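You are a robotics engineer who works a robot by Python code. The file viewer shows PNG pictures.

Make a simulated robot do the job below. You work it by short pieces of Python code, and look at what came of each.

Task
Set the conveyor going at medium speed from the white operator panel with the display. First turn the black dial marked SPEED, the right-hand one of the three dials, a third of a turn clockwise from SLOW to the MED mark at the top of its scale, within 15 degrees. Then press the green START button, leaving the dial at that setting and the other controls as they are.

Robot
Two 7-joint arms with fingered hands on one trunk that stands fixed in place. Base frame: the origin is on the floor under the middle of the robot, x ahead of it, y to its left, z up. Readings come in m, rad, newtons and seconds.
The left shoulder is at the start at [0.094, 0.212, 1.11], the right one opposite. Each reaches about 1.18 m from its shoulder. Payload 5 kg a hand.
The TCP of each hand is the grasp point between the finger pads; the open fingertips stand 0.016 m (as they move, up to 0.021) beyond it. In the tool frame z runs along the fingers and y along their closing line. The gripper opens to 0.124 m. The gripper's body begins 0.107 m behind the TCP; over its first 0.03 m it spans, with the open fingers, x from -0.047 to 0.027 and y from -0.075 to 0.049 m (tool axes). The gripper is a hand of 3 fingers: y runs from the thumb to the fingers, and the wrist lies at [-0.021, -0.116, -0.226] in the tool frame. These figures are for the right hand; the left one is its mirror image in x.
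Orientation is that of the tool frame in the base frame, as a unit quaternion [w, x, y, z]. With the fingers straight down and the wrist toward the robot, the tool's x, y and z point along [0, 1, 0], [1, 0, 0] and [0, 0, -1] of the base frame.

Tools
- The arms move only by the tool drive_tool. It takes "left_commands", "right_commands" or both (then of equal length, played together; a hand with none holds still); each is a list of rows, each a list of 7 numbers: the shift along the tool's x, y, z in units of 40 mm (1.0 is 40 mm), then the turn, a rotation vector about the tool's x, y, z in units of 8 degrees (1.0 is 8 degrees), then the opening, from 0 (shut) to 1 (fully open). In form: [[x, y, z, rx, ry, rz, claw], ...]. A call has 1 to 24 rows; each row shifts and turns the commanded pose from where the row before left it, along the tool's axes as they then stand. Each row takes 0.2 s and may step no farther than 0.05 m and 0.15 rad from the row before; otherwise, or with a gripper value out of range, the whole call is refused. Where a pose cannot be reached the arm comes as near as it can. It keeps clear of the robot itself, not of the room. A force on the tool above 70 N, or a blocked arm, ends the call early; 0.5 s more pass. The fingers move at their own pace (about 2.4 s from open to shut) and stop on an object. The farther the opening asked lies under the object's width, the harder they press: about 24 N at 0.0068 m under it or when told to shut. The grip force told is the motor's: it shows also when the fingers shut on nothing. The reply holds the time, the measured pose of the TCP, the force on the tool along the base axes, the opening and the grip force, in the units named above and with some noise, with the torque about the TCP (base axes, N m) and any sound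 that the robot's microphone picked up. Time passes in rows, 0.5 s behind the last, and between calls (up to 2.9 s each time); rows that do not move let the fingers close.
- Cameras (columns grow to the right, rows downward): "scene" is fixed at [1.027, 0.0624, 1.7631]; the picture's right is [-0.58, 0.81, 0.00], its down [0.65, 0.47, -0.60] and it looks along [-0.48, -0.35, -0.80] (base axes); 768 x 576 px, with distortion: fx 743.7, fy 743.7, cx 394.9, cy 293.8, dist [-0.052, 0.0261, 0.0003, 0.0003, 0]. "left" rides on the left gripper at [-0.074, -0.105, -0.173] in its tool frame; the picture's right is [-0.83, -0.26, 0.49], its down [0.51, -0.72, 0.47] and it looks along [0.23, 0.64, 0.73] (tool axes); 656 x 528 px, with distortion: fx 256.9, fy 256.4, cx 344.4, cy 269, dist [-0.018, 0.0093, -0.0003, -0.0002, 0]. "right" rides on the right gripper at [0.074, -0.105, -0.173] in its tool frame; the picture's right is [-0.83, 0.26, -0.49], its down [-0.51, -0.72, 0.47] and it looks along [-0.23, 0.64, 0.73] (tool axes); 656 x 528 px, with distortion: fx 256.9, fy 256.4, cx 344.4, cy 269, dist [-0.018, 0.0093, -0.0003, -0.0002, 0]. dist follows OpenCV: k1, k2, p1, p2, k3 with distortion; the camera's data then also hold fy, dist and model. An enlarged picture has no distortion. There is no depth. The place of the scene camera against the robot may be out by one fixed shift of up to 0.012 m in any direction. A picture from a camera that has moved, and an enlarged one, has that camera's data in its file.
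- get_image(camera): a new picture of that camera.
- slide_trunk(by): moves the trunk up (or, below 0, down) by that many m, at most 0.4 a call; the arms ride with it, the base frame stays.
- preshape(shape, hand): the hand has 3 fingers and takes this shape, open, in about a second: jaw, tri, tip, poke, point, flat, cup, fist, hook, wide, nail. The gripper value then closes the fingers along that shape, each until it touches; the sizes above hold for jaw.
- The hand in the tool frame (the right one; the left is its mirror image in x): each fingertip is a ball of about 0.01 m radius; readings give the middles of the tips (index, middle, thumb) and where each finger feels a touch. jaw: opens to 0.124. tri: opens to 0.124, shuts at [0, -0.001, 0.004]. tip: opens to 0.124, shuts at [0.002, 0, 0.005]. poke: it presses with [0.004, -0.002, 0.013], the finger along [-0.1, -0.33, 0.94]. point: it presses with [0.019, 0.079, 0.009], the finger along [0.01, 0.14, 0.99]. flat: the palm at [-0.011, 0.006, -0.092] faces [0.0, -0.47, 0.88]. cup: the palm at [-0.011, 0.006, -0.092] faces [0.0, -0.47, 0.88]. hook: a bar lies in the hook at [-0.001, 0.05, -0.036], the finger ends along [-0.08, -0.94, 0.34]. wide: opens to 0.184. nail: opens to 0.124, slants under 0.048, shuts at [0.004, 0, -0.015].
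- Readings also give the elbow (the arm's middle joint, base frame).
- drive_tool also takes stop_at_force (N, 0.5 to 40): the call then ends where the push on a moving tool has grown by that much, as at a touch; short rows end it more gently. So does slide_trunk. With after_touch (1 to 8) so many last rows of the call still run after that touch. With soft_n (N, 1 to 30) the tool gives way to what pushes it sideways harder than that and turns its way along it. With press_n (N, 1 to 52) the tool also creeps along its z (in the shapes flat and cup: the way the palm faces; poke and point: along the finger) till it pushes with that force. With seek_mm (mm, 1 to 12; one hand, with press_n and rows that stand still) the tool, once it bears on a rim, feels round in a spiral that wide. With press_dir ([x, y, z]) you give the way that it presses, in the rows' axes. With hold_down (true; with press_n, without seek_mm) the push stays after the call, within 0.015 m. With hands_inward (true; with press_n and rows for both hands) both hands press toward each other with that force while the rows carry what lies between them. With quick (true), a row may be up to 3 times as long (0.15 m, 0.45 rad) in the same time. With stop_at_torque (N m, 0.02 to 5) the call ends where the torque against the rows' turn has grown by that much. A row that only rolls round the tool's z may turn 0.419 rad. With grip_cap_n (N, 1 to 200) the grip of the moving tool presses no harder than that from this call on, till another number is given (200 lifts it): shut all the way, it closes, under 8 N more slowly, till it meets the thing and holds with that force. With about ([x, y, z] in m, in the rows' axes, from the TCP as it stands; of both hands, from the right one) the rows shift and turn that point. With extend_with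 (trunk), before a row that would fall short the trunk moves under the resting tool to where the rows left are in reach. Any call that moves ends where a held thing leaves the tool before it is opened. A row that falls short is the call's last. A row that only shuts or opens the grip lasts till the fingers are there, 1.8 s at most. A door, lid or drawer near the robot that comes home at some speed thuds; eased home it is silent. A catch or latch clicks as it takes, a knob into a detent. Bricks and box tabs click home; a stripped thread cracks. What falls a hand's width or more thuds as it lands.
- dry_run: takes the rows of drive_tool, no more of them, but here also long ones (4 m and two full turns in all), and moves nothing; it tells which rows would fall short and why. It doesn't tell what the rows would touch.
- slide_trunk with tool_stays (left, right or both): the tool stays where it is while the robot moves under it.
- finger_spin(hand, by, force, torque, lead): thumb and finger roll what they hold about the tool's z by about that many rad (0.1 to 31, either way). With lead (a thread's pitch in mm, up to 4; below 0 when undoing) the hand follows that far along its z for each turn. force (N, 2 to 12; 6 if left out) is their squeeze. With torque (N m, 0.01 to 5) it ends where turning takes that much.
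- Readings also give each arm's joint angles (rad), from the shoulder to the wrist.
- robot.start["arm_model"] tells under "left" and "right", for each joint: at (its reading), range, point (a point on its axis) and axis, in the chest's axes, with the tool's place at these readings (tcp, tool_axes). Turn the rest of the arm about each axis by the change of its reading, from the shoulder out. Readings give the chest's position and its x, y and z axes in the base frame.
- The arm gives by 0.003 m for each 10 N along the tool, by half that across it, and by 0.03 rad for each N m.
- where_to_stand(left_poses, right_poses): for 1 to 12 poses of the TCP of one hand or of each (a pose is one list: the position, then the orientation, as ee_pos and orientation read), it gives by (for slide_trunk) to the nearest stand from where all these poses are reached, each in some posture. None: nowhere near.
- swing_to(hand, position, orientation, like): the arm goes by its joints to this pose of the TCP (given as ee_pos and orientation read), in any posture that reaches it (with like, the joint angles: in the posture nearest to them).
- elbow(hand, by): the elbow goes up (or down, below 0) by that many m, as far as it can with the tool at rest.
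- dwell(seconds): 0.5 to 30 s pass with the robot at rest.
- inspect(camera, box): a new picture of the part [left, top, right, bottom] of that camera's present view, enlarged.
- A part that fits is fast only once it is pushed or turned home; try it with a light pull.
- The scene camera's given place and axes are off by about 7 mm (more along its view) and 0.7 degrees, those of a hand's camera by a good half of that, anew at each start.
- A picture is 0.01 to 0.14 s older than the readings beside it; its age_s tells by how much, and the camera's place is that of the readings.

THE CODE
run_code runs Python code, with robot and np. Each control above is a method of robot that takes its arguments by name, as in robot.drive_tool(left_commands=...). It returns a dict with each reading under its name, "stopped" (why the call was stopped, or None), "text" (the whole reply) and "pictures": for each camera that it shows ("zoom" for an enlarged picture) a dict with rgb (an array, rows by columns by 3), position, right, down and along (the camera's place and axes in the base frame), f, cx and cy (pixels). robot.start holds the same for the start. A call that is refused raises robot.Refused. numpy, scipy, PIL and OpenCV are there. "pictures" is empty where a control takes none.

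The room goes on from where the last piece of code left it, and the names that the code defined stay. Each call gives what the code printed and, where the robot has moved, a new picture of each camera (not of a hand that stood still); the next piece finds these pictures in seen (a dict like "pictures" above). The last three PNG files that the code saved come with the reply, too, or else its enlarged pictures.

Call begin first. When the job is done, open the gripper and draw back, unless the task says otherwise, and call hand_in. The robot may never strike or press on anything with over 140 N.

Request:
begin()

```text
The code runs in /workdir/runs/start0.
clock: 0.0
left_ee_pos: [0.7323, 0.1058, 1.2408]
left_orientation: [-0.001, 0.707, 0.707, 0.0]
left_contact_force: [-0.2, 0.2, -0.1]
left_moment: [-0.03, 0.05, 0.0]
left_gripper_width: 0.1234
left_gripper_force: 0.1
left_shape: jaw
left_fingertips: [[-0.0097, 0.0716, 0.0039], [0.0161, 0.0711, 0.005], [0.0001, -0.0721, 0.0022]]
left_joint angles: [2.265, 0.553, -0.859, 1.775, 1.143, -2.011, 0.953]
left_elbow: [0.5111, 0.4378, 1.1677]
right_ee_pos: [0.6331, -0.445, 1.2437]
right_orientation: [0.0, 0.707, 0.708, 0.001]
right_contact_force: [0.1, 0.6, -0.2]
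right_moment: [0.0, 0.01, -0.01]
right_gripper_width: 0.1238
right_gripper_force: 0.1
right_shape: jaw
right_fingertips: [[0.0086, 0.0712, 0.003], [-0.0167, 0.0721, 0.0056], [-0.0001, -0.0719, 0.0018]]
right_joint angles: [0.604, 2.033, 0.464, 1.855, 1.866, -1.25, 0.485]
right_elbow: [0.1289, -0.6318, 1.3383]
trunk travel left (down, up): [-0.3, 0.263]
chest position: [0.0776, 0.0005, 1.1224]
chest axes: [[0.8194, -0.0002, -0.5732], [0.0002, 1.0, 0.0], [0.5732, -0.0001, 0.8194]]
at 0 s; pictures: scene, right, left
```

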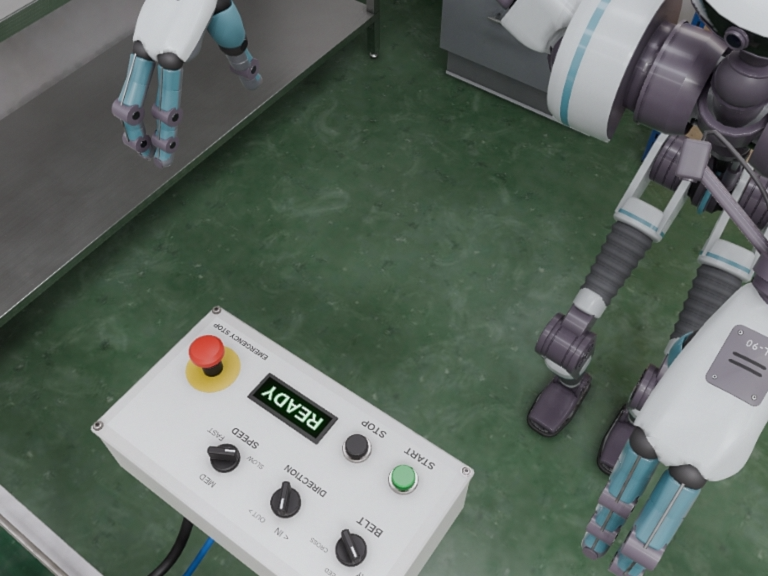

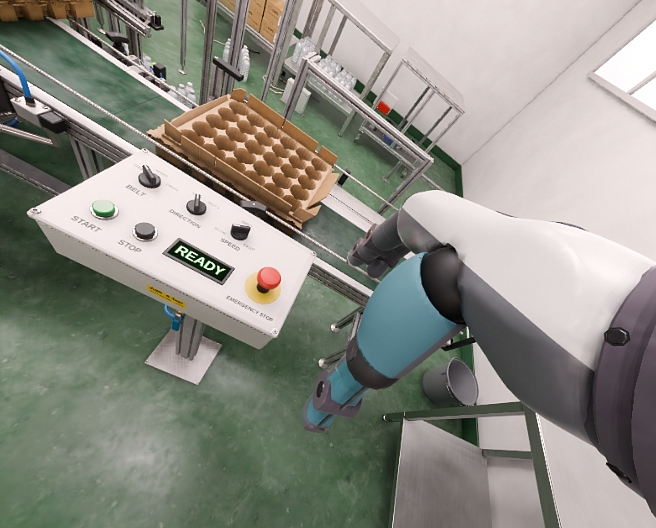

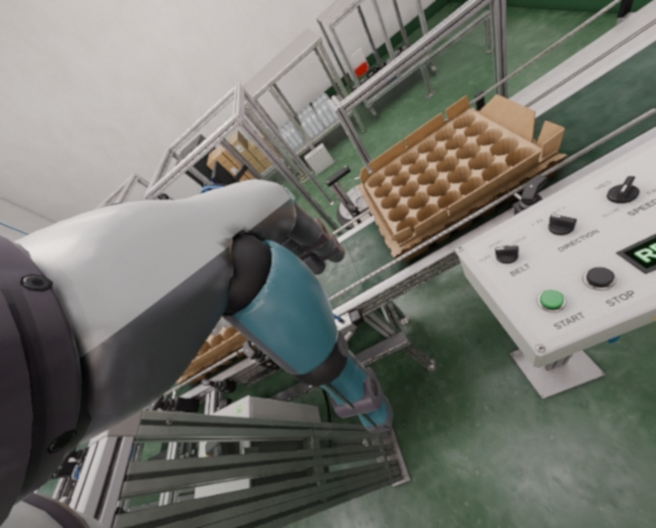

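```python
import numpy as np, cv2
from PIL import Image
print(robot.start.keys())
for k,p in robot.start['pictures'].items():
    print(k,{a:b for a,b in p.items() if a!='rgb'})
print(robot.start['arm_model'])
z1=robot.inspect(camera='scene',box=[170,410,290,500])
z2=robot.inspect(camera='scene',box=[80,290,480,576])
z3=robot.inspect(camera='right',box=[20,140,330,360])
for i,z in enumerate([z1,z2,z3]):
    p=z['pictures']['zoom']; print({a:b for a,b in p.items() if a!='rgb'},p['rgb'].shape)
    Image.fromarray(p['rgb']).save(f'z{i}.png')
```

```text
dict_keys(['stopped', 'text', 'clock', 'left_ee_pos', 'left_orientation', 'left_contact_force', 'left_moment', 'left_gripper_width', 'left_gripper_force', 'left_shape', 'left_fingertips', 'left_joint angles', 'left_elbow', 'right_ee_pos', 'right_orientation', 'right_contact_force', 'right_moment', 'right_gripper_width', 'right_gripper_force', 'right_shape', 'right_fingertips', 'right_joint angles', 'right_elbow', 'trunk travel left (down, up)', 'chest position', 'chest axes', 'pictures', 'arm_model'])
scene {'position': array([1.027 , 0.0624, 1.7631]), 'right': array([-0.5822,  0.8131,  0.    ]), 'down': array([ 0.653 ,  0.4675, -0.5959]), 'along': array([-0.4845, -0.3469, -0.8031]), 'f': 743.7, 'cx': 394.9, 'cy': 293.8, 'fy': 743.7, 'dist': array([-0.052 ,  0.0261,  0.0003,  0.0003,  0.    ]), 'model': 'radial', 'age_s': 0.022}
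right {'position': array([ 0.5271, -0.3707,  1.4156]), 'right': array([ 0.2618, -0.8304,  0.4919]), 'down': array([-0.7217, -0.5067, -0.4715]), 'along': array([ 0.6408, -0.2316, -0.732 ]), 'f': 256.9, 'cx': 344.4, 'cy': 269.0, 'fy': 256.4, 'dist': array([-0.018 ,  0.0093, -0.0003, -0.0002,  0.    ]), 'model': 'radial', 'age_s': 0.042}
left {'position': array([0.6273, 0.033 , 1.4151]), 'right': array([-0.2624, -0.8302, -0.4918]), 'down': array([-0.722 ,  0.507 , -0.4707]), 'along': array([ 0.6402,  0.2317, -0.7325]), 'f': 256.9, 'cx': 344.4, 'cy': 269.0, 'fy': 256.4, 'dist': array([-0.018 ,  0.0093, -0.0003, -0.0002,  0.    ]), 'model': 'radial', 'age_s': 0.047}
{'left': {'at': [2.26561, 0.55309, -0.85957, 1.77413, 1.14406, -2.0101, 0.95225], 'range': [[-1.15192, 2.96706], [-0.40143, 2.56563], [-2.56563, 2.56563], [0.03491, 2.51327], [-2.86234, 2.86234], [-2.00713, 2.00713], [-3.00197, 3.00197]], 'point': [[0.02, 0.1279, 0.0], [0.02, 0.2117, 0.0], [0.1138, 0.2871, 0.0782], [0.3286, 0.4399, 0.2878], [0.3166, 0.3495, 0.4015], [0.2439, 0.1281, 0.5909], [0.2962, 0.128, 0.5739]], 'axis': [[0.0, -1.0, 0.0], [-0.6403, 0.0, 0.7681], [-0.6536, -0.5253, -0.5448], [0.7484, -0.5555, -0.3623], [0.242, 0.7374, -0.6306], [-0.2523, -0.5797, -0.7748], [-0.9509, 0.0001, 0.3096]], 'slides': [False, False, False, False, False, False, False], 'tcp': [0.4681, 0.1067, 0.4725], 'tool_axes': [[0.0001, 1.0, 0.0], [0.8195, -0.0001, 0.5731], [0.5731, -0.0001, -0.8195]]}, 'right': {'at': [0.60441, 2.03244, 0.46356, 1.85581, 1.86663, -1.25018, 0.48555], 'range': [[-1.15192, 2.96706], [-0.40143, 2.56563], [-2.56563, 2.56563], [0.03491, 2.51327], [-2.86234, 2.86234], [-2.00713, 2.00713], [-3.00197, 3.00197]], 'point': [[0.02, -0.128, 0.0], [0.02, -0.2117, 0.0], [-0.0163, -0.3402, 0.0526], [-0.0829, -0.6329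, 0.2054], [-0.0075, -0.5992, 0.3256], [0.1604, -0.4662, 0.536], [0.2127, -0.4662, 0.519]], 'axis': [[0.0, -1.0, 0.0], [-0.8228, 0.0, -0.5683], [-0.2532, -0.8953, 0.3665], [-0.823, 0.3985, 0.4048], [0.5591, 0.4429, 0.7009], [0.1442, -0.8845, 0.4438], [0.951, 0.0, -0.3091]], 'slides': [False, False, False, False, False, False, False], 'tcp': [0.3846, -0.4448, 0.4177], 'tool_axes': [[0.0001, 1.0, 0.0001], [0.8192, -0.0001, 0.5735], [0.5735, 0.0001, -0.8192]]}}
{'position': array([1.027 , 0.0624, 1.7631]), 'right': array([-0.5822,  0.8131,  0.    ]), 'down': array([ 0.653 ,  0.4675, -0.5959]), 'along': array([-0.4845, -0.3469, -0.8031]), 'f': 4688.2, 'cx': 1430.2, 'cy': -734.3, 'age_s': 0.022} (576, 768, 3)
{'position': array([1.027 , 0.0624, 1.7631]), 'right': array([-0.5822,  0.8131,  0.    ]), 'down': array([ 0.653 ,  0.4675, -0.5959]), 'along': array([-0.4845, -0.3469, -0.8031]), 'f': 1409.2, 'cx': 605.4, 'cy': 20.4, 'age_s': 0.022} (576, 768, 3)
{'position': array([ 0.5271, -0.3707,  1.4156]), 'right': array([ 0.2618, -0.8304,  0.4919]), 'down': array([-0.7217, -0.5067, -0.4715]), 'along': array([ 0.6408, -0.2316, -0.732 ]), 'f': 541.3, 'cx': 686.2, 'cy': 303.9, 'age_s': 0.042} (527, 656, 3)
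at 0 s; pictures: z0.png, z1.png, z2.png
```

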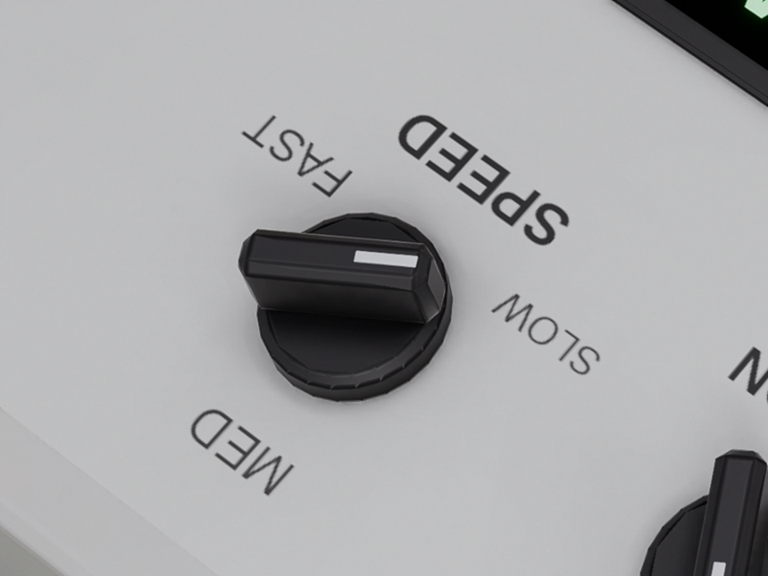

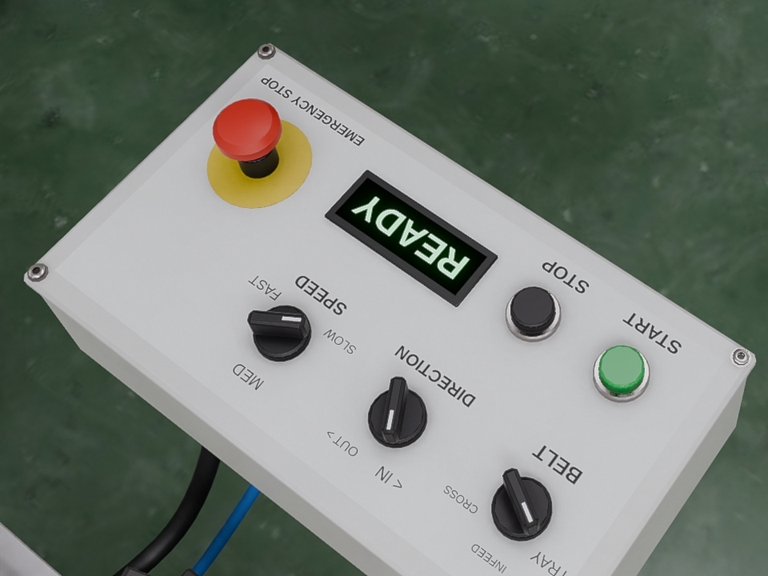

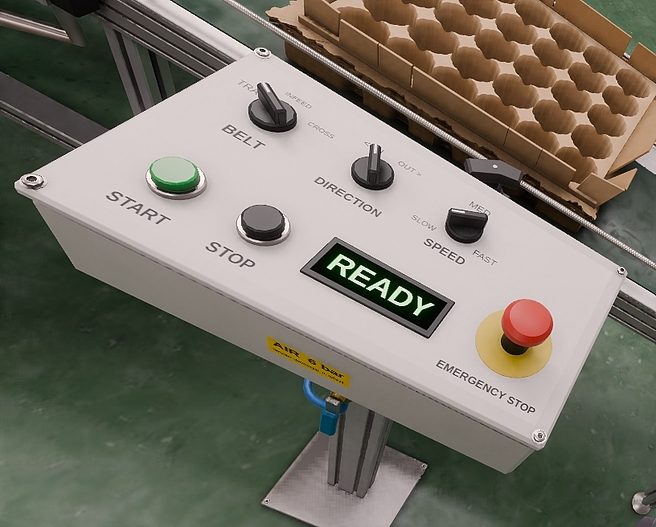

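```python
P_s=z2['pictures']['zoom']; P_r=z3['pictures']['zoom']; P_sd=z1['pictures']['zoom']
def ray(p,u,v):
    if 'dist' in p and p.get('dist') is not None:
        K=np.array([[p['f'],0,p['cx']],[0,p.get('fy',p['f']),p['cy']],[0,0,1]])
        x,y=cv2.undistortPoints(np.array([[[u,v]]],float),K,np.array(p['dist'],float))[0,0]
    else:
        x,y=(u-p['cx'])/p['f'],(v-p['cy'])/p['f']
    d=x*np.array(p['right'])+y*np.array(p['down'])+np.array(p['along'])
    return np.array(p['position']),d/np.linalg.norm(d)
def tri(*obs):
    A=np.zeros((3,3));b=np.zeros(3);R=[ray(*o) for o in obs]
    for o,d in R:
        M=np.eye(3)-np.outer(d,d);A+=M;b+=M@o
    X=np.linalg.solve(A,b)
    return X,[round(float(np.linalg.norm(np.cross(X-o,d))),4) for o,d in R]
def proj(p,X):
    d=np.array(X)-p['position']; x,y,z=d@p['right'],d@p['down'],d@p['along']
    if 'dist' in p:
        K=np.array([[p['f'],0,p['cx']],[0,p.get('fy',p['f']),p['cy']],[0,0,1]])
        return cv2.projectPoints(np.array([[x,y,z]]),np.zeros(3),np.zeros(3),K,np.array(p['dist'],float))[0][0,0]
    return np.array([p['f']*x/z+p['cx'],p['f']*y/z+p['cy']])
pts={'screw_near_right':((266,50),(539,436)),'screw_far_right':((37,271),(622,271)),'screw_near_left':((741,356),(32,180)),
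'green':((622,367),(174,170)),'stop':((533,308),(263,219)),'red':((247,125),(528,319)),'speedmark':((291,319),(456,212))}
np.set_printoptions(precision=4,suppress=True)
for k,(a,b) in pts.items(): print(k,*tri((P_s,*a),(P_r,*b)))
z4=robot.inspect(camera='left',box=[440,130,656,370]);P_l=z4['pictures']['zoom']
Image.fromarray(P_l['rgb']).save('z0.png')
z5=robot.inspect(camera='right',box=[205,200,275,260]);P_rd=z5['pictures']['zoom']
Image.fromarray(P_rd['rgb']).save('z1.png')
```

```text
screw_near_right [ 0.7071 -0.4364  0.9837] [0.0104, 0.0104]
screw_far_right [ 0.9087 -0.4373  0.9797] [0.0094, 0.0094]
screw_near_left [ 0.7045 -0.0627  0.9853] [0.007, 0.007]
green [ 0.7542 -0.1122  0.9954] [0.0074, 0.0074]
stop [ 0.7545 -0.1756  0.9941] [0.0079, 0.0079]
red [ 0.7725 -0.3797  1.0257] [0.0096, 0.0096]
speedmark [ 0.8455 -0.2789  1.0047] [0.0099, 0.0099]
at 0 s; pictures: z0.png, z1.png
```

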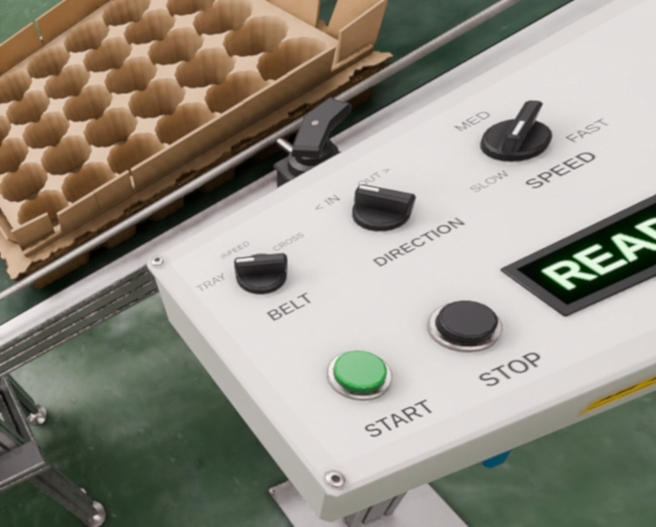

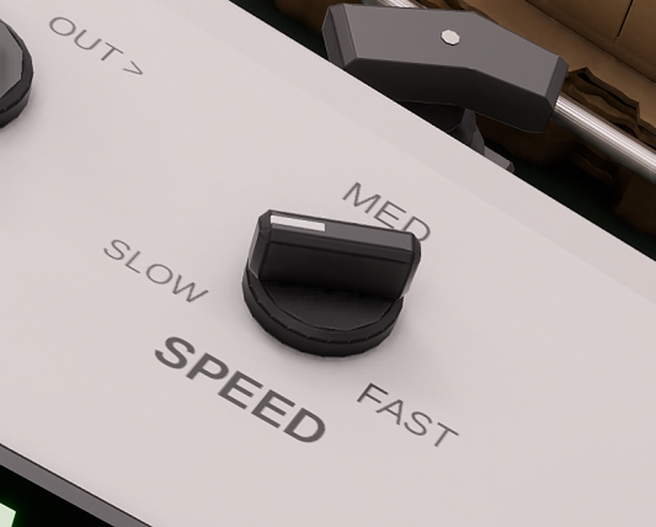

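```python
L={'screw_near_left':(335,479),'green':(360,370),'stop':(467,319),'speedmark':(518,129)}
for k,c in L.items():
    a,b=pts[k]
    print(k,'s-l',*tri((P_s,*a),(P_l,*c)),'r-l',*tri((P_r,*b),(P_l,*c)),'all',*tri((P_s,*a),(P_r,*b),(P_l,*c)))
print('screw far left',*tri((P_r,262,52),(P_l,157,262)))
```

```text
screw_near_left s-l [ 0.7033 -0.0631  0.9664] [0.0071, 0.0071] r-l [ 0.7016 -0.0533  0.9801] [0.0005, 0.0005] all [ 0.7035 -0.0588  0.9806] [0.0102, 0.0048, 0.006]
green s-l [ 0.7539 -0.116   0.9751] [0.006, 0.006] r-l [ 0.7502 -0.1045  0.9922] [0.0008, 0.0008] all [ 0.7531 -0.1095  0.9907] [0.0102, 0.0056, 0.0054]
stop s-l [ 0.7544 -0.1829  0.9735] [0.005, 0.005] r-l [ 0.7499 -0.1688  0.9921] [0.0003, 0.0003] all [ 0.7534 -0.1739  0.9898] [0.0101, 0.0063, 0.0045]
speedmark s-l [ 0.8481 -0.2918  0.9867] [0.0042, 0.0042] r-l [ 0.8378 -0.272   1.0061] [0.0006, 0.0006] all [ 0.8445 -0.2787  1.0015] [0.0114, 0.0087, 0.0036]
screw far left [ 0.9012 -0.0531  0.98  ] [0.0, 0.0]
at 0 s; pictures: none, as the robot has not moved
```

```python
from scipy.spatial.transform import Rotation as Rot
def q2R(q): return Rot.from_quat([q[1],q[2],q[3],q[0]]).as_matrix()
def R2q(R):
    q=Rot.from_matrix(R).as_quat(); return [float(q[3]),float(q[0]),float(q[1]),float(q[2])]
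R0=np.array([[0,1,0],[1,0,0],[0,0,-1.]])
def Ryaw(deg): return Rot.from_euler('z',deg,degrees=True).as_matrix()@R0
S=dict(robot.start)
def upd(r):
    S.update({k:v for k,v in r.items() if k not in('pictures',)}); return r
def pose(h): return np.array(S[h+'_ee_pos']),q2R(S[h+'_orientation'])
def rows_between(p0,Ra,p1,Rb,claw,step=0.03,astep=0.12,n=None):
    rv=Rot.from_matrix(Ra.T@Rb).as_rotvec()
    if n is None: n=int(max(1,np.ceil(np.linalg.norm(p1-p0)/step),np.ceil(np.linalg.norm(rv)/astep)))
    rows=[];R=Ra.copy()
    for i in range(n):
        d=R.T@((p1-p0)/n)
        rows.append([*map(float,d/0.04),*map(float,np.degrees(rv/n)/8),float(claw)])
        R=R@Rot.from_rotvec(rv/n).as_matrix()
    return rows
def plane(p,u,v,z):
    o,d=ray(p,u,v); return o+d*(z-o[2])/d[2]
print('bar top ends',plane(P_rd,270,218,1.006),plane(P_rd,412,241,1.006),plane(P_l,513,137,1.006),plane(P_l,535,104,1.006))
print('base',plane(P_rd,323,303,0.983),plane(P_l,516,140,0.983))
for nm,uv in dict(MED=(387,212),SLOW=(156,272),FAST=(408,416),SPEED=(241,389)).items(): print(nm,plane(P_rd,*uv,0.98))
D=np.array([0.842,-0.281,1.0])
for h in['right','left']:
    for ys in ([30,0,-30,-60,-90],[210,180,150,120,90],[120,90,60,30,0]):
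        r=robot.where_to_stand(**{h+'_poses':[[*map(float,D),*R2q(Ryaw(y))] for y in ys]})
        print(h,ys,r['text'])
for h in['right','left']:
    p,R=pose(h)
    rows=rows_between(p,R,D+[0,0,0.1],Ryaw(30),1,n=4)+rows_between(D+[0,0,0.1],Ryaw(30),D,Ryaw(30),1,n=2)+[[0,0,0,0,0,10/8,1]]*13
    print(h,robot.dry_run(**{h+'_commands':rows})['text'])
```

```text
bar top ends [ 0.8364 -0.2681  1.006 ] [ 0.8507 -0.2932  1.006 ] [ 0.8351 -0.2665  1.006 ] [ 0.8485 -0.2917  1.006 ]
base [ 0.8409 -0.2825  0.983 ] [ 0.8438 -0.2825  0.983 ]
MED [ 0.8748 -0.28    0.98  ]
SLOW [ 0.8279 -0.2515  0.98  ]
FAST [ 0.8281 -0.3108  0.98  ]
SPEED [ 0.8126 -0.2801  0.98  ]
right [30, 0, -30, -60, -90] by: 0.0
right [210, 180, 150, 120, 90] by: 0.0
right [120, 90, 60, 30, 0] by: 0.0
left [30, 0, -30, -60, -90] by: 0.0
left [210, 180, 150, 120, 90] by: None
left [120, 90, 60, 30, 0] by: None
right every row is in reach
right fingertips at the last pose, as now bent (base frame): [[0.838, -0.353, 0.995], [0.813, -0.35, 0.994], [0.854, -0.211, 0.997]]
left every row is in reach
left fingertips at the last pose, as now bent (base frame): [[0.821, -0.349, 0.997], [0.846, -0.353, 0.996], [0.855, -0.21, 0.998]]
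at 0 s; pictures: scene
```

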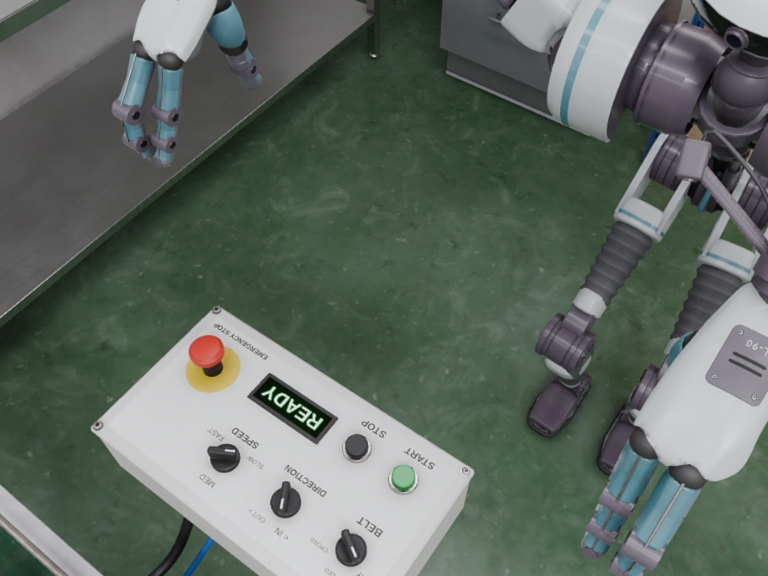

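```python
def show(r,h):
    print(r['stopped'],{k:r[k] for k in r if k.startswith(h+'_') or k in('clock',)})
    p,R=pose(h); print('yaw',np.degrees(np.arctan2(R[1,1],R[0,1])),'z',R[:,2])
    for l in r['text'].split('\n'):
        if 'sound' in l.lower() or 'heard' in l.lower() or 'click' in l.lower(): print(l)
def go(h,p1,R1,claw,step=0.03,astep=0.12,still=0,**kw):
    p,R=pose(h)
    rows=rows_between(p,R,np.array(p1,float),R1,claw,step,astep)+[[0,0,0,0,0,0,claw]]*still
    r=upd(robot.drive_tool(**{h+'_commands':rows},**kw)); show(r,h); return r
D=np.array([0.8425,-0.2805,1.0])
r=go('right',[0.8425,-0.2805,1.09],Ryaw(30),0.45,step=0.02,still=2)
print(r['text'])
pr=r['pictures']['right']
c=proj(pr,D);print(c)
zz=robot.inspect(camera='right',box=[int(c[0]-70),int(c[1]-56),int(c[0]+70),int(c[1]+56)]);P_r2=zz['pictures']['zoom']
Image.fromarray(P_r2['rgb']).save('z0.png')
```

```text
None {'clock': 4.1, 'right_ee_pos': [0.8423, -0.2801, 1.0895], 'right_orientation': [-0.002, 0.501, 0.865, -0.002], 'right_contact_force': [-0.1, 1.0, -1.2], 'right_mean force': [0.26, 0.56, -0.12], 'right_moment': [-0.03, 0.03, -0.01], 'right_gripper_width': 0.0562, 'right_gripper_force': 0.0, 'right_shape': 'jaw', 'right_fingertips': [[0.0076, 0.037, 0.0049], [-0.0151, 0.0375, 0.0053], [-0.0003, -0.0388, 0.0033]], 'right_joint angles': [-0.141, 2.332, 0.775, 1.562, 2.121, -0.817, -0.03], 'right_elbow': [0.3482, -0.5422, 1.3464]}
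yaw 29.8421765272179 z [-0.0055 -0.0015 -1.    ]
clock: 4.1
left_ee_pos: [0.7327, 0.1059, 1.2406]
left_orientation: [-0.001, 0.707, 0.707, 0.0]
left_contact_force: [-0.1, 0.2, 0.0]
left_mean force: [-0.31, 0.02, -0.05]
left_moment: [0.03, 0.01, 0.0]
left_gripper_width: 0.1234
left_gripper_force: 0.0
left_shape: jaw
left_fingertips: [[-0.0097, 0.0716, 0.0039], [0.0161, 0.0711, 0.005], [0.0001, -0.0721, 0.0022]]
left_joint angles: [2.265, 0.553, -0.859, 1.775, 1.143, -2.011, 0.953]
left_elbow: [0.5111, 0.4378, 1.1677]
right_ee_pos: [0.8423, -0.2801, 1.0895]
right_orientation: [-0.002, 0.501, 0.865, -0.002]
right_contact_force: [-0.1, 1.0, -1.2]
right_mean force: [0.26, 0.56, -0.12]
right_moment: [-0.03, 0.03, -0.01]
right_gripper_width: 0.0562
right_gripper_force: 0.0
right_shape: jaw
right_fingertips: [[0.0076, 0.037, 0.0049], [-0.0151, 0.0375, 0.0053], [-0.0003, -0.0388, 0.0033]]
right_joint angles: [-0.141, 2.332, 0.775, 1.562, 2.121, -0.817, -0.03]
right_elbow: [0.3482, -0.5422, 1.3464]
right joints allow a turn about the tool's z of: [1.92, -1.571]
trunk travel left (down, up): [-0.3, 0.263]
chest position: [0.078, 0.0006, 1.1224]
chest axes: [[0.8193, 0.0, -0.5734], [-0.0001, 1.0, -0.0001], [0.5734, 0.0001, 0.8193]]
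Traceback (most recent call last):
  File "code5", line 14, in <module>
    pr=r['pictures']['right']
       ~~~~~~~~~~~~~^^^^^^^^^
KeyError: 'right'
at 4 s; pictures: scene, right
```

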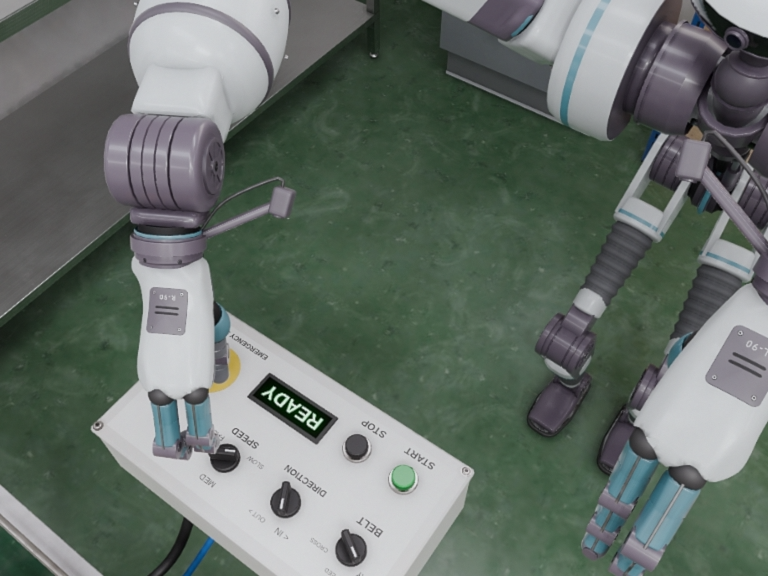

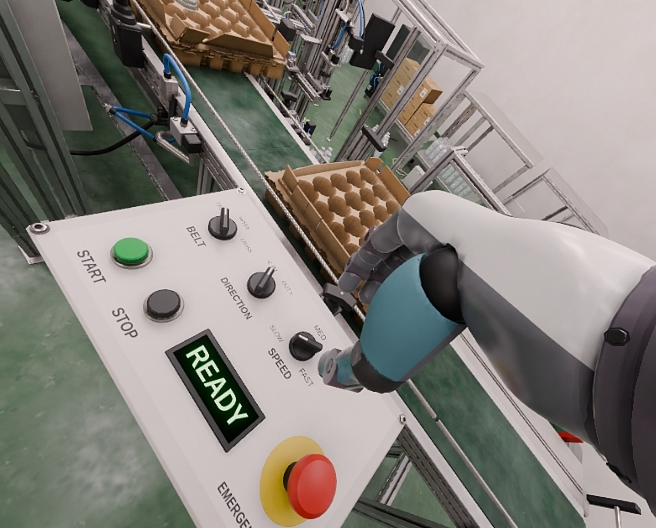

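```python
pr=seen['right']; PR2=pr
c=proj(pr,D);print(c)
zz=robot.inspect(camera='right',box=[255,305,355,395]);P_r2=zz['pictures']['zoom']
Image.fromarray(P_r2['rgb']).save('z0.png')
zz=robot.inspect(camera='right',box=[20,180,280,340]);P_r2b=zz['pictures']['zoom']
Image.fromarray(P_r2b['rgb']).save('z1.png')
zz=robot.inspect(camera='left',box=[595,160,655,220]);P_ld=zz['pictures']['zoom']
Image.fromarray(P_ld['rgb']).save('z2.png')
```

```text
[307.2756 345.4597]
at 4 s; pictures: z0.png, z1.png, z2.png
```

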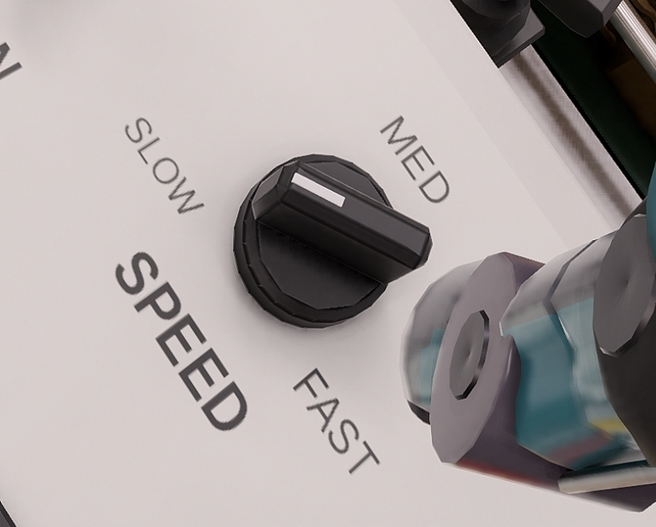

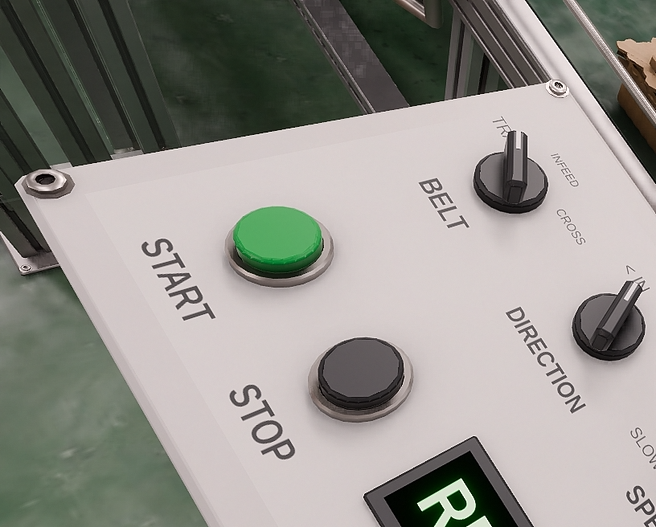

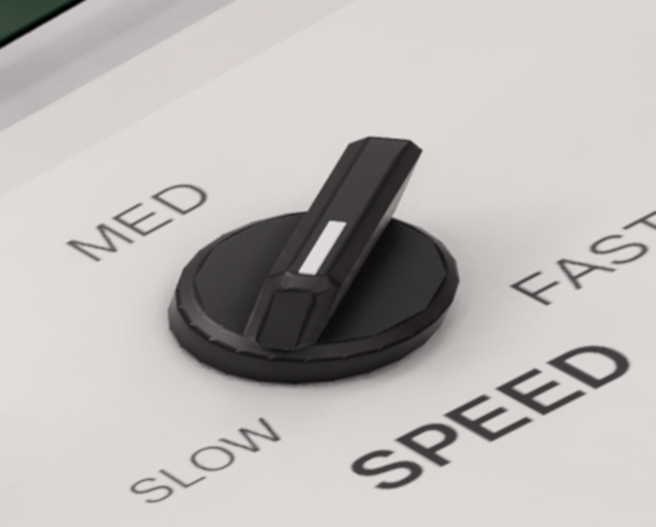

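```python
m_out=[(P_rd,271,219),(P_r2,295,177),(P_ld,308,274)]
m_in=[(P_rd,326,227),(P_r2,342,202),(P_ld,337,222)]
tail=[(P_rd,413,238),(P_r2,428,243),(P_ld,390,139)]
MED=[(P_rd,387,212),(P_r2,416,160),(P_ld,138,222)]
SLOW=[(P_rd,156,272),(P_r2,164,167),(P_ld,207,462)]
for n,o in dict(m_out=m_out,m_in=m_in,tail=tail,MED=MED,SLOW=SLOW).items():
    print(n,*tri(*o),'rr',*tri(*o[:2]),'r2-l',*tri(*o[1:]))
print('FAST',*tri((P_rd,408,416),(P_r2,336,421)),'SPEED',*tri((P_rd,241,389),(P_r2,181,342)))
print('green',*tri((P_r,174,169),(P_r2b,278,234),(P_l,360,369)),*tri((P_r,174,169),(P_r2b,278,234)))
print('screw',*tri((P_r,32,180),(P_r2b,45,179),(P_l,335,479)),*tri((P_r,262,52),(P_r2b,557,87),(P_l,157,262)))
p,R=pose('right')
rows=rows_between(p,R,D,Ryaw(30),.45,n=3)+[[0,0,0,0,0,8/8,.45]]*16
print(robot.dry_run(right_commands=rows)['text'])
```

```text
m_out [ 0.8369 -0.2677  1.0064] [0.0009, 0.0017, 0.0009] rr [ 0.8422 -0.2665  0.9983] [0.0, 0.0] r2-l [ 0.8361 -0.2667  1.0086] [0.001, 0.001]
m_in [ 0.8421 -0.2768  1.0066] [0.0011, 0.0017, 0.0007] rr [ 0.8476 -0.2758  0.9982] [0.0004, 0.0004] r2-l [ 0.8409 -0.2753  1.0095] [0.0006, 0.0006]
tail [ 0.8509 -0.2923  1.0073] [0.001, 0.0017, 0.001] rr [ 0.8565 -0.2917  0.9996] [0.0001, 0.0001] r2-l [ 0.8496 -0.2907  1.01  ] [0.001, 0.001]
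MED [ 0.8739 -0.2794  0.9818] [0.0009, 0.0014, 0.0006] rr [ 0.8795 -0.2786  0.9739] [0.0002, 0.0002] r2-l [ 0.8727 -0.2782  0.9843] [0.0006, 0.0006]
SLOW [ 0.828  -0.2511  0.9809] [0.0008, 0.0018, 0.001] rr [ 0.833  -0.2495  0.9726] [0.0, 0.0] r2-l [ 0.8275 -0.2503  0.9828] [0.0012, 0.0012]
FAST [ 0.8342 -0.3094  0.9709] [0.0002, 0.0002] SPEED [ 0.8166 -0.2788  0.9738] [0.0001, 0.0001]
green [ 0.7518 -0.1047  0.9916] [0.001, 0.0017, 0.0017] [ 0.7539 -0.1021  0.9878] [0.0008, 0.0008]
screw [ 0.703  -0.0529  0.9787] [0.0007, 0.0021, 0.0017] [ 0.9021 -0.0532  0.9789] [0.0008, 0.0008, 0.0003]
every row is in reach
right fingertips at the last pose, as now bent (base frame): [[0.845, -0.319, 0.995], [0.822, -0.316, 0.995], [0.848, -0.243, 0.997]]
at 4 s; pictures: scene
```

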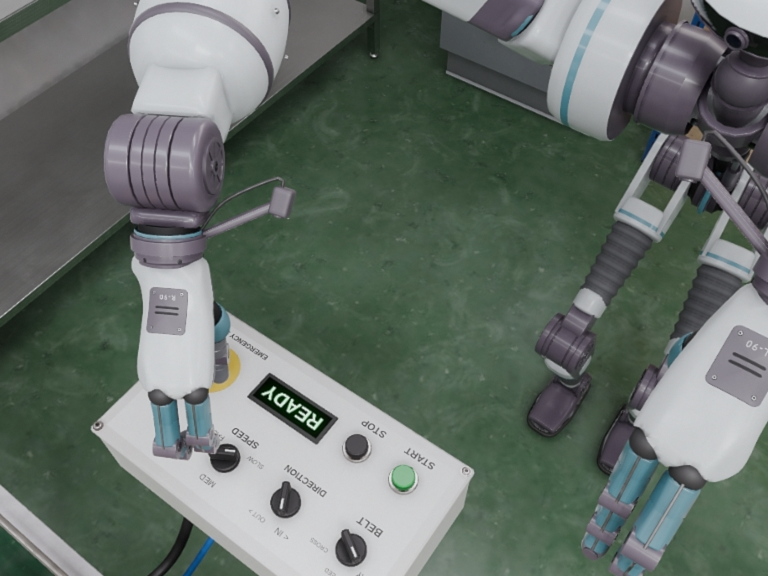

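```python
C=np.array([0.8440,-0.2798,0])
Rg=Ryaw(30)
T=C+Rg[:,0]*0.004
r=go('right',[T[0],T[1],1.03],Rg,0.45,step=0.015,still=2)
r=go('right',[T[0],T[1],1.006],Rg,0.45,step=0.004,stop_at_force=3)
zz=robot.inspect(camera='right',box=[290,260,420,370]);P_r3=zz['pictures']['zoom']
Image.fromarray(P_r3['rgb']).save('z0.png')
zz=robot.inspect(camera='left',box=[565,130,655,220]);P_ld3=zz['pictures']['zoom']
Image.fromarray(P_ld3['rgb']).save('z1.png')
zz=robot.inspect(camera='scene',box=[150,390,310,510]);P_s3=zz['pictures']['zoom']
Image.fromarray(P_s3['rgb']).save('z2.png')
```

```text
None {'clock': 5.5, 'right_ee_pos': [0.8417, -0.2762, 1.0302], 'right_orientation': [0.001, 0.502, 0.865, 0.002], 'right_contact_force': [0.3, 0.5, 1.2], 'right_mean force': [0.18, -0.1, -0.19], 'right_moment': [0.01, 0.02, 0.01], 'right_gripper_width': 0.0562, 'right_gripper_force': 0.0, 'right_shape': 'jaw', 'right_fingertips': [[0.0076, 0.037, 0.0049], [-0.0151, 0.0375, 0.0053], [-0.0003, -0.0388, 0.0033]], 'right_joint angles': [-0.19, 2.321, 0.74, 1.616, 2.059, -0.712, 0.01], 'right_elbow': [0.3562, -0.5443, 1.3321]}
yaw 29.742763984593623 z [ 0.0037  0.0025 -1.    ]
None {'clock': 7.3, 'right_ee_pos': [0.8421, -0.2762, 1.0061], 'right_orientation': [0.001, 0.498, 0.867, 0.002], 'right_contact_force': [0.2, -1.4, 0.1], 'right_moment': [-0.01, 0.02, 0.01], 'right_gripper_width': 0.0562, 'right_gripper_force': 0.0, 'right_shape': 'jaw', 'right_fingertips': [[0.0076, 0.037, 0.0049], [-0.0151, 0.0375, 0.0053], [-0.0003, -0.0388, 0.0033]], 'right_joint angles': [-0.216, 2.316, 0.731, 1.628, 2.042, -0.677, 0.009], 'right_elbow': [0.3646, -0.546, 1.3223]}
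yaw 30.254324893458147 z [ 0.0037  0.0025 -1.    ]
at 7 s; pictures: scene, right, z0.png, z1.png, z2.png
```

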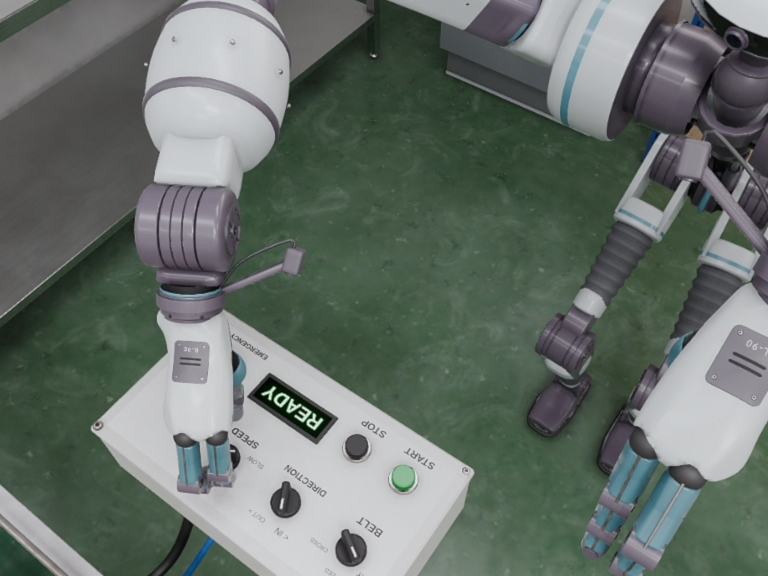

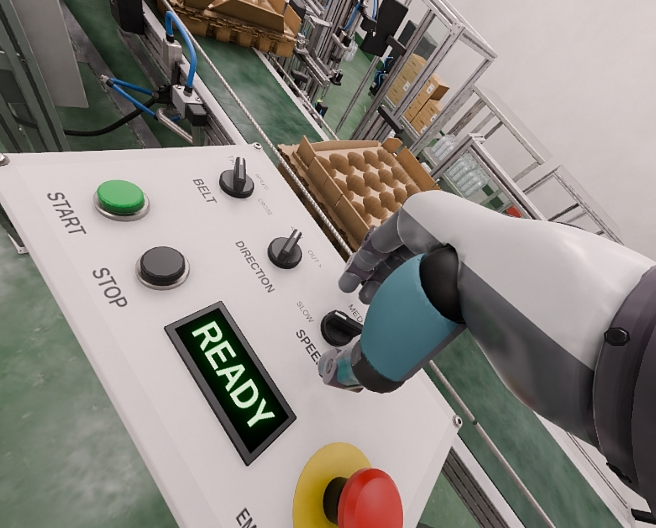

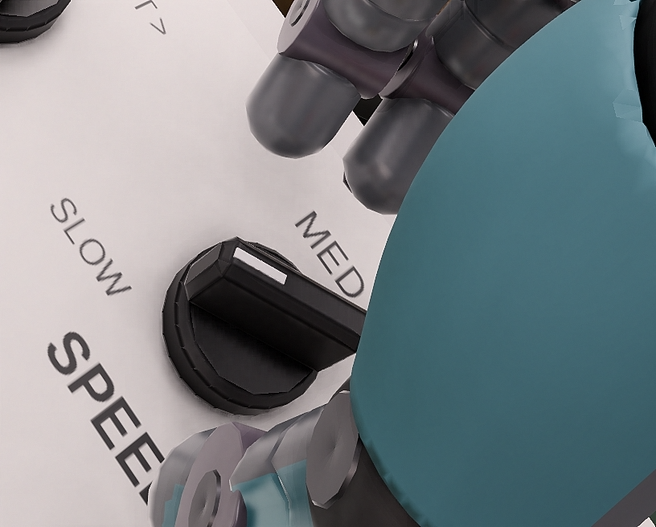

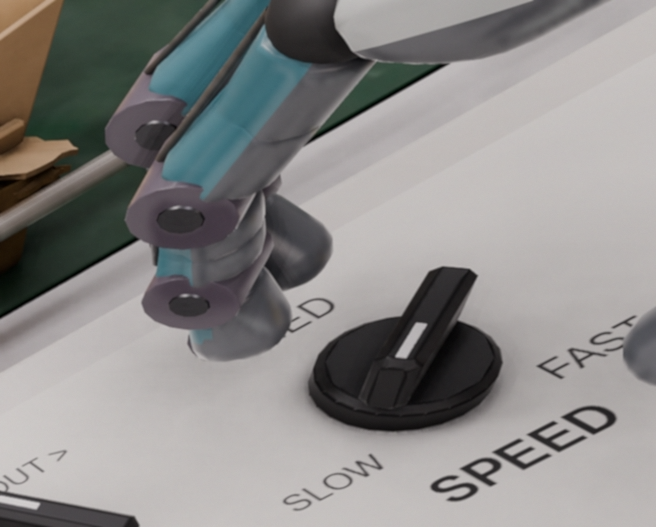

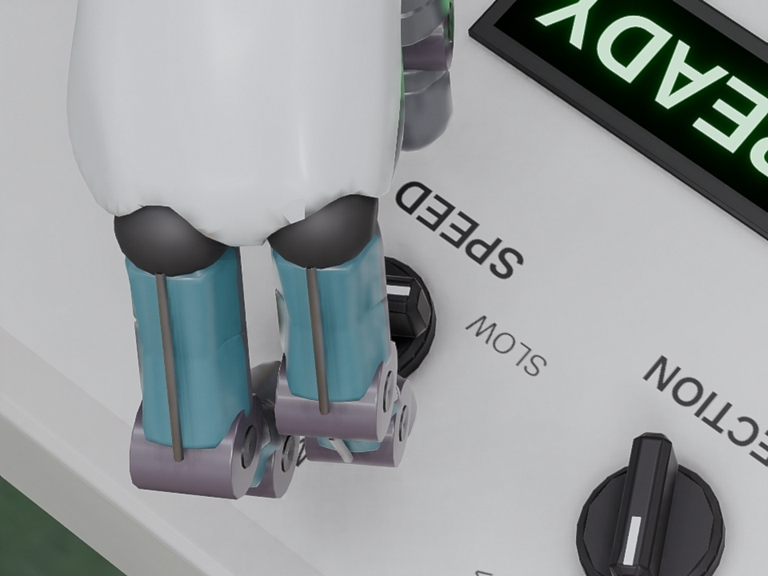

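```python
def tips(h):
    p,R=pose(h); return [p+R@np.array(t) for t in S[h+'_fingertips']]
def overlay(P,name,extra=[]):
    im=P['rgb'].copy()
    for t in tips('right'):
        c=proj(P,t); rad=P['f']*0.01/((t-P['position'])@P['along'])
        cv2.circle(im,tuple(int(x) for x in c),int(rad),(255,0,0),1); cv2.circle(im,tuple(int(x) for x in c),2,(255,0,0),-1)
    for e in extra:
        c=proj(P,e); cv2.circle(im,tuple(int(x) for x in c),3,(0,255,0),-1)
    Image.fromarray(im).save(name)
mo,e=tri((P_r3,236,251),(P_ld3,401,357)); print(mo,e)
mi,e=tri((P_r3,286,280),(P_ld3,421,323)); print(mi,e)
print('r2-r3',tri((P_r2,295,177),(P_r3,236,251)),tri((P_r2,342,202),(P_r3,286,280)))
print(tips('right'))
ex=[[0.8369,-0.2677,1.0064],[0.8421,-0.2768,1.0066],[0.8509,-0.2923,1.0073]]
overlay(P_r3,'z0.png',ex);overlay(P_ld3,'z1.png',ex);overlay(P_s3,'z2.png',ex)
```

```text
[ 0.8345 -0.2667  1.0078] [0.001, 0.001]
[ 0.8396 -0.2757  1.008 ] [0.0012, 0.0012]
r2-r3 (array([ 0.8468, -0.2663,  0.9889]), [0.0001, 0.0001]) (array([ 0.8511, -0.2759,  0.9906]), [0.0002, 0.0002])
[array([ 0.8702, -0.251 ,  1.0014]), array([ 0.8821, -0.2703,  1.001 ]), array([ 0.8087, -0.296 ,  1.0026])]
at 7 s; pictures: z0.png, z1.png, z2.png
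```

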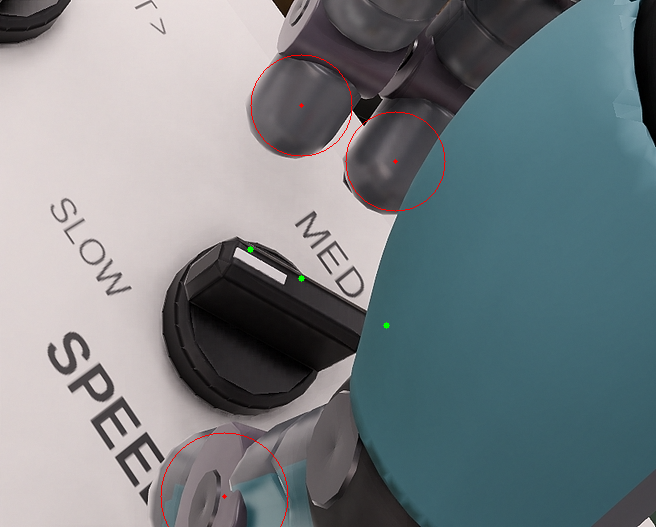

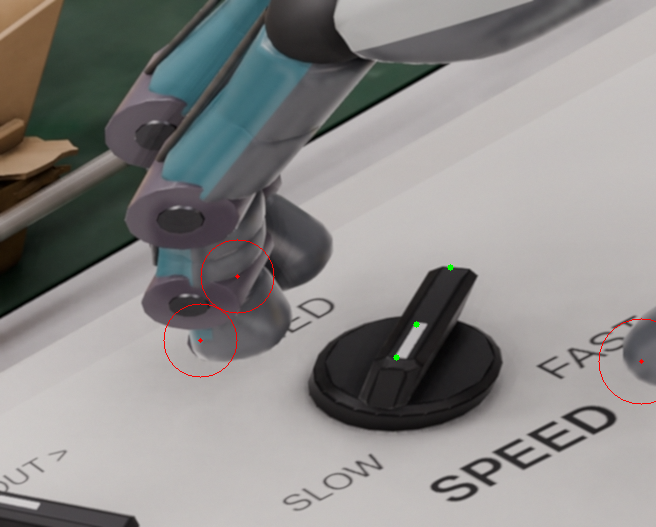

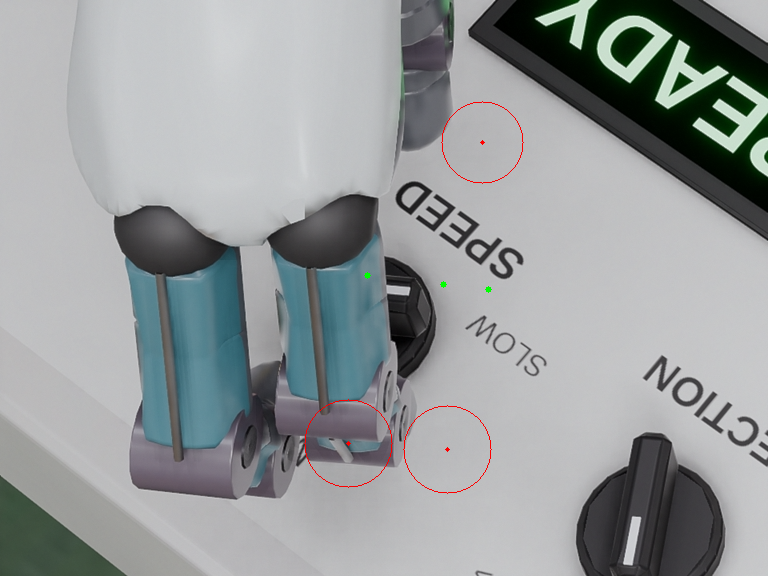

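```python
rows=[[0,0,0.002/0.04,0,0,0,0.45]]*14
r=upd(robot.drive_tool(right_commands=rows,stop_at_force=2)); show(r,'right'); print(r['text'].split('right_ee_pos')[0][:300])
print(tips('right'))
zz=robot.inspect(camera='right',box=[290,260,420,370]);P_r4=zz['pictures']['zoom']
overlay(P_r4,'z0.png')
zz=robot.inspect(camera='left',box=[565,130,655,220]);P_ld4=zz['pictures']['zoom']
overlay(P_ld4,'z1.png')
```

```text
stopped in row 12 (right hand): the force on the tool changed by as much as was asked; the commanded pose now lies on the row's line, as far along as the tool got {'clock': 10.1, 'right_ee_pos': [0.8428, -0.2784, 0.986], 'right_orientation': [0.001, 0.497, 0.868, 0.002], 'right_contact_force': [0.6, 0.2, -0.5], 'right_moment': [-0.03, 0.02, -0.01], 'right_gripper_width': 0.0564, 'right_gripper_force': 0.0, 'right_shape': 'jaw', 'right_fingertips': [[0.0079, 0.0372, 0.0052], [-0.0151, 0.0375, 0.0053], [-0.0003, -0.0388, 0.0033]], 'right_joint angles': [-0.237, 2.314, 0.721, 1.639, 2.023, -0.648, 0.017], 'right_elbow': [0.3674, -0.5479, 1.3158]}
yaw 30.41073337815876 z [ 0.0037  0.0025 -1.    ]
clock: 10.1
left_ee_pos: [0.7323, 0.1058, 1.2408]
left_orientation: [-0.001, 0.707, 0.707, 0.0]
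left_contact_force: [0.3, 0.8, -0.2]
left_moment: [-0.03, -0.03, 0.04]
left_gripper_width: 0.1234
left_gripper_force: 0.1
left_shape: jaw
left_fingertips: [[-0.0097, 0.0716, 0.0039], [0.0161, 0.0711, 0.00
[array([ 0.8709, -0.2527,  0.981 ]), array([ 0.8828, -0.2724,  0.9809]), array([ 0.8095, -0.2983,  0.9825])]
at 10 s; pictures: scene, right, z0.png, z1.png
```

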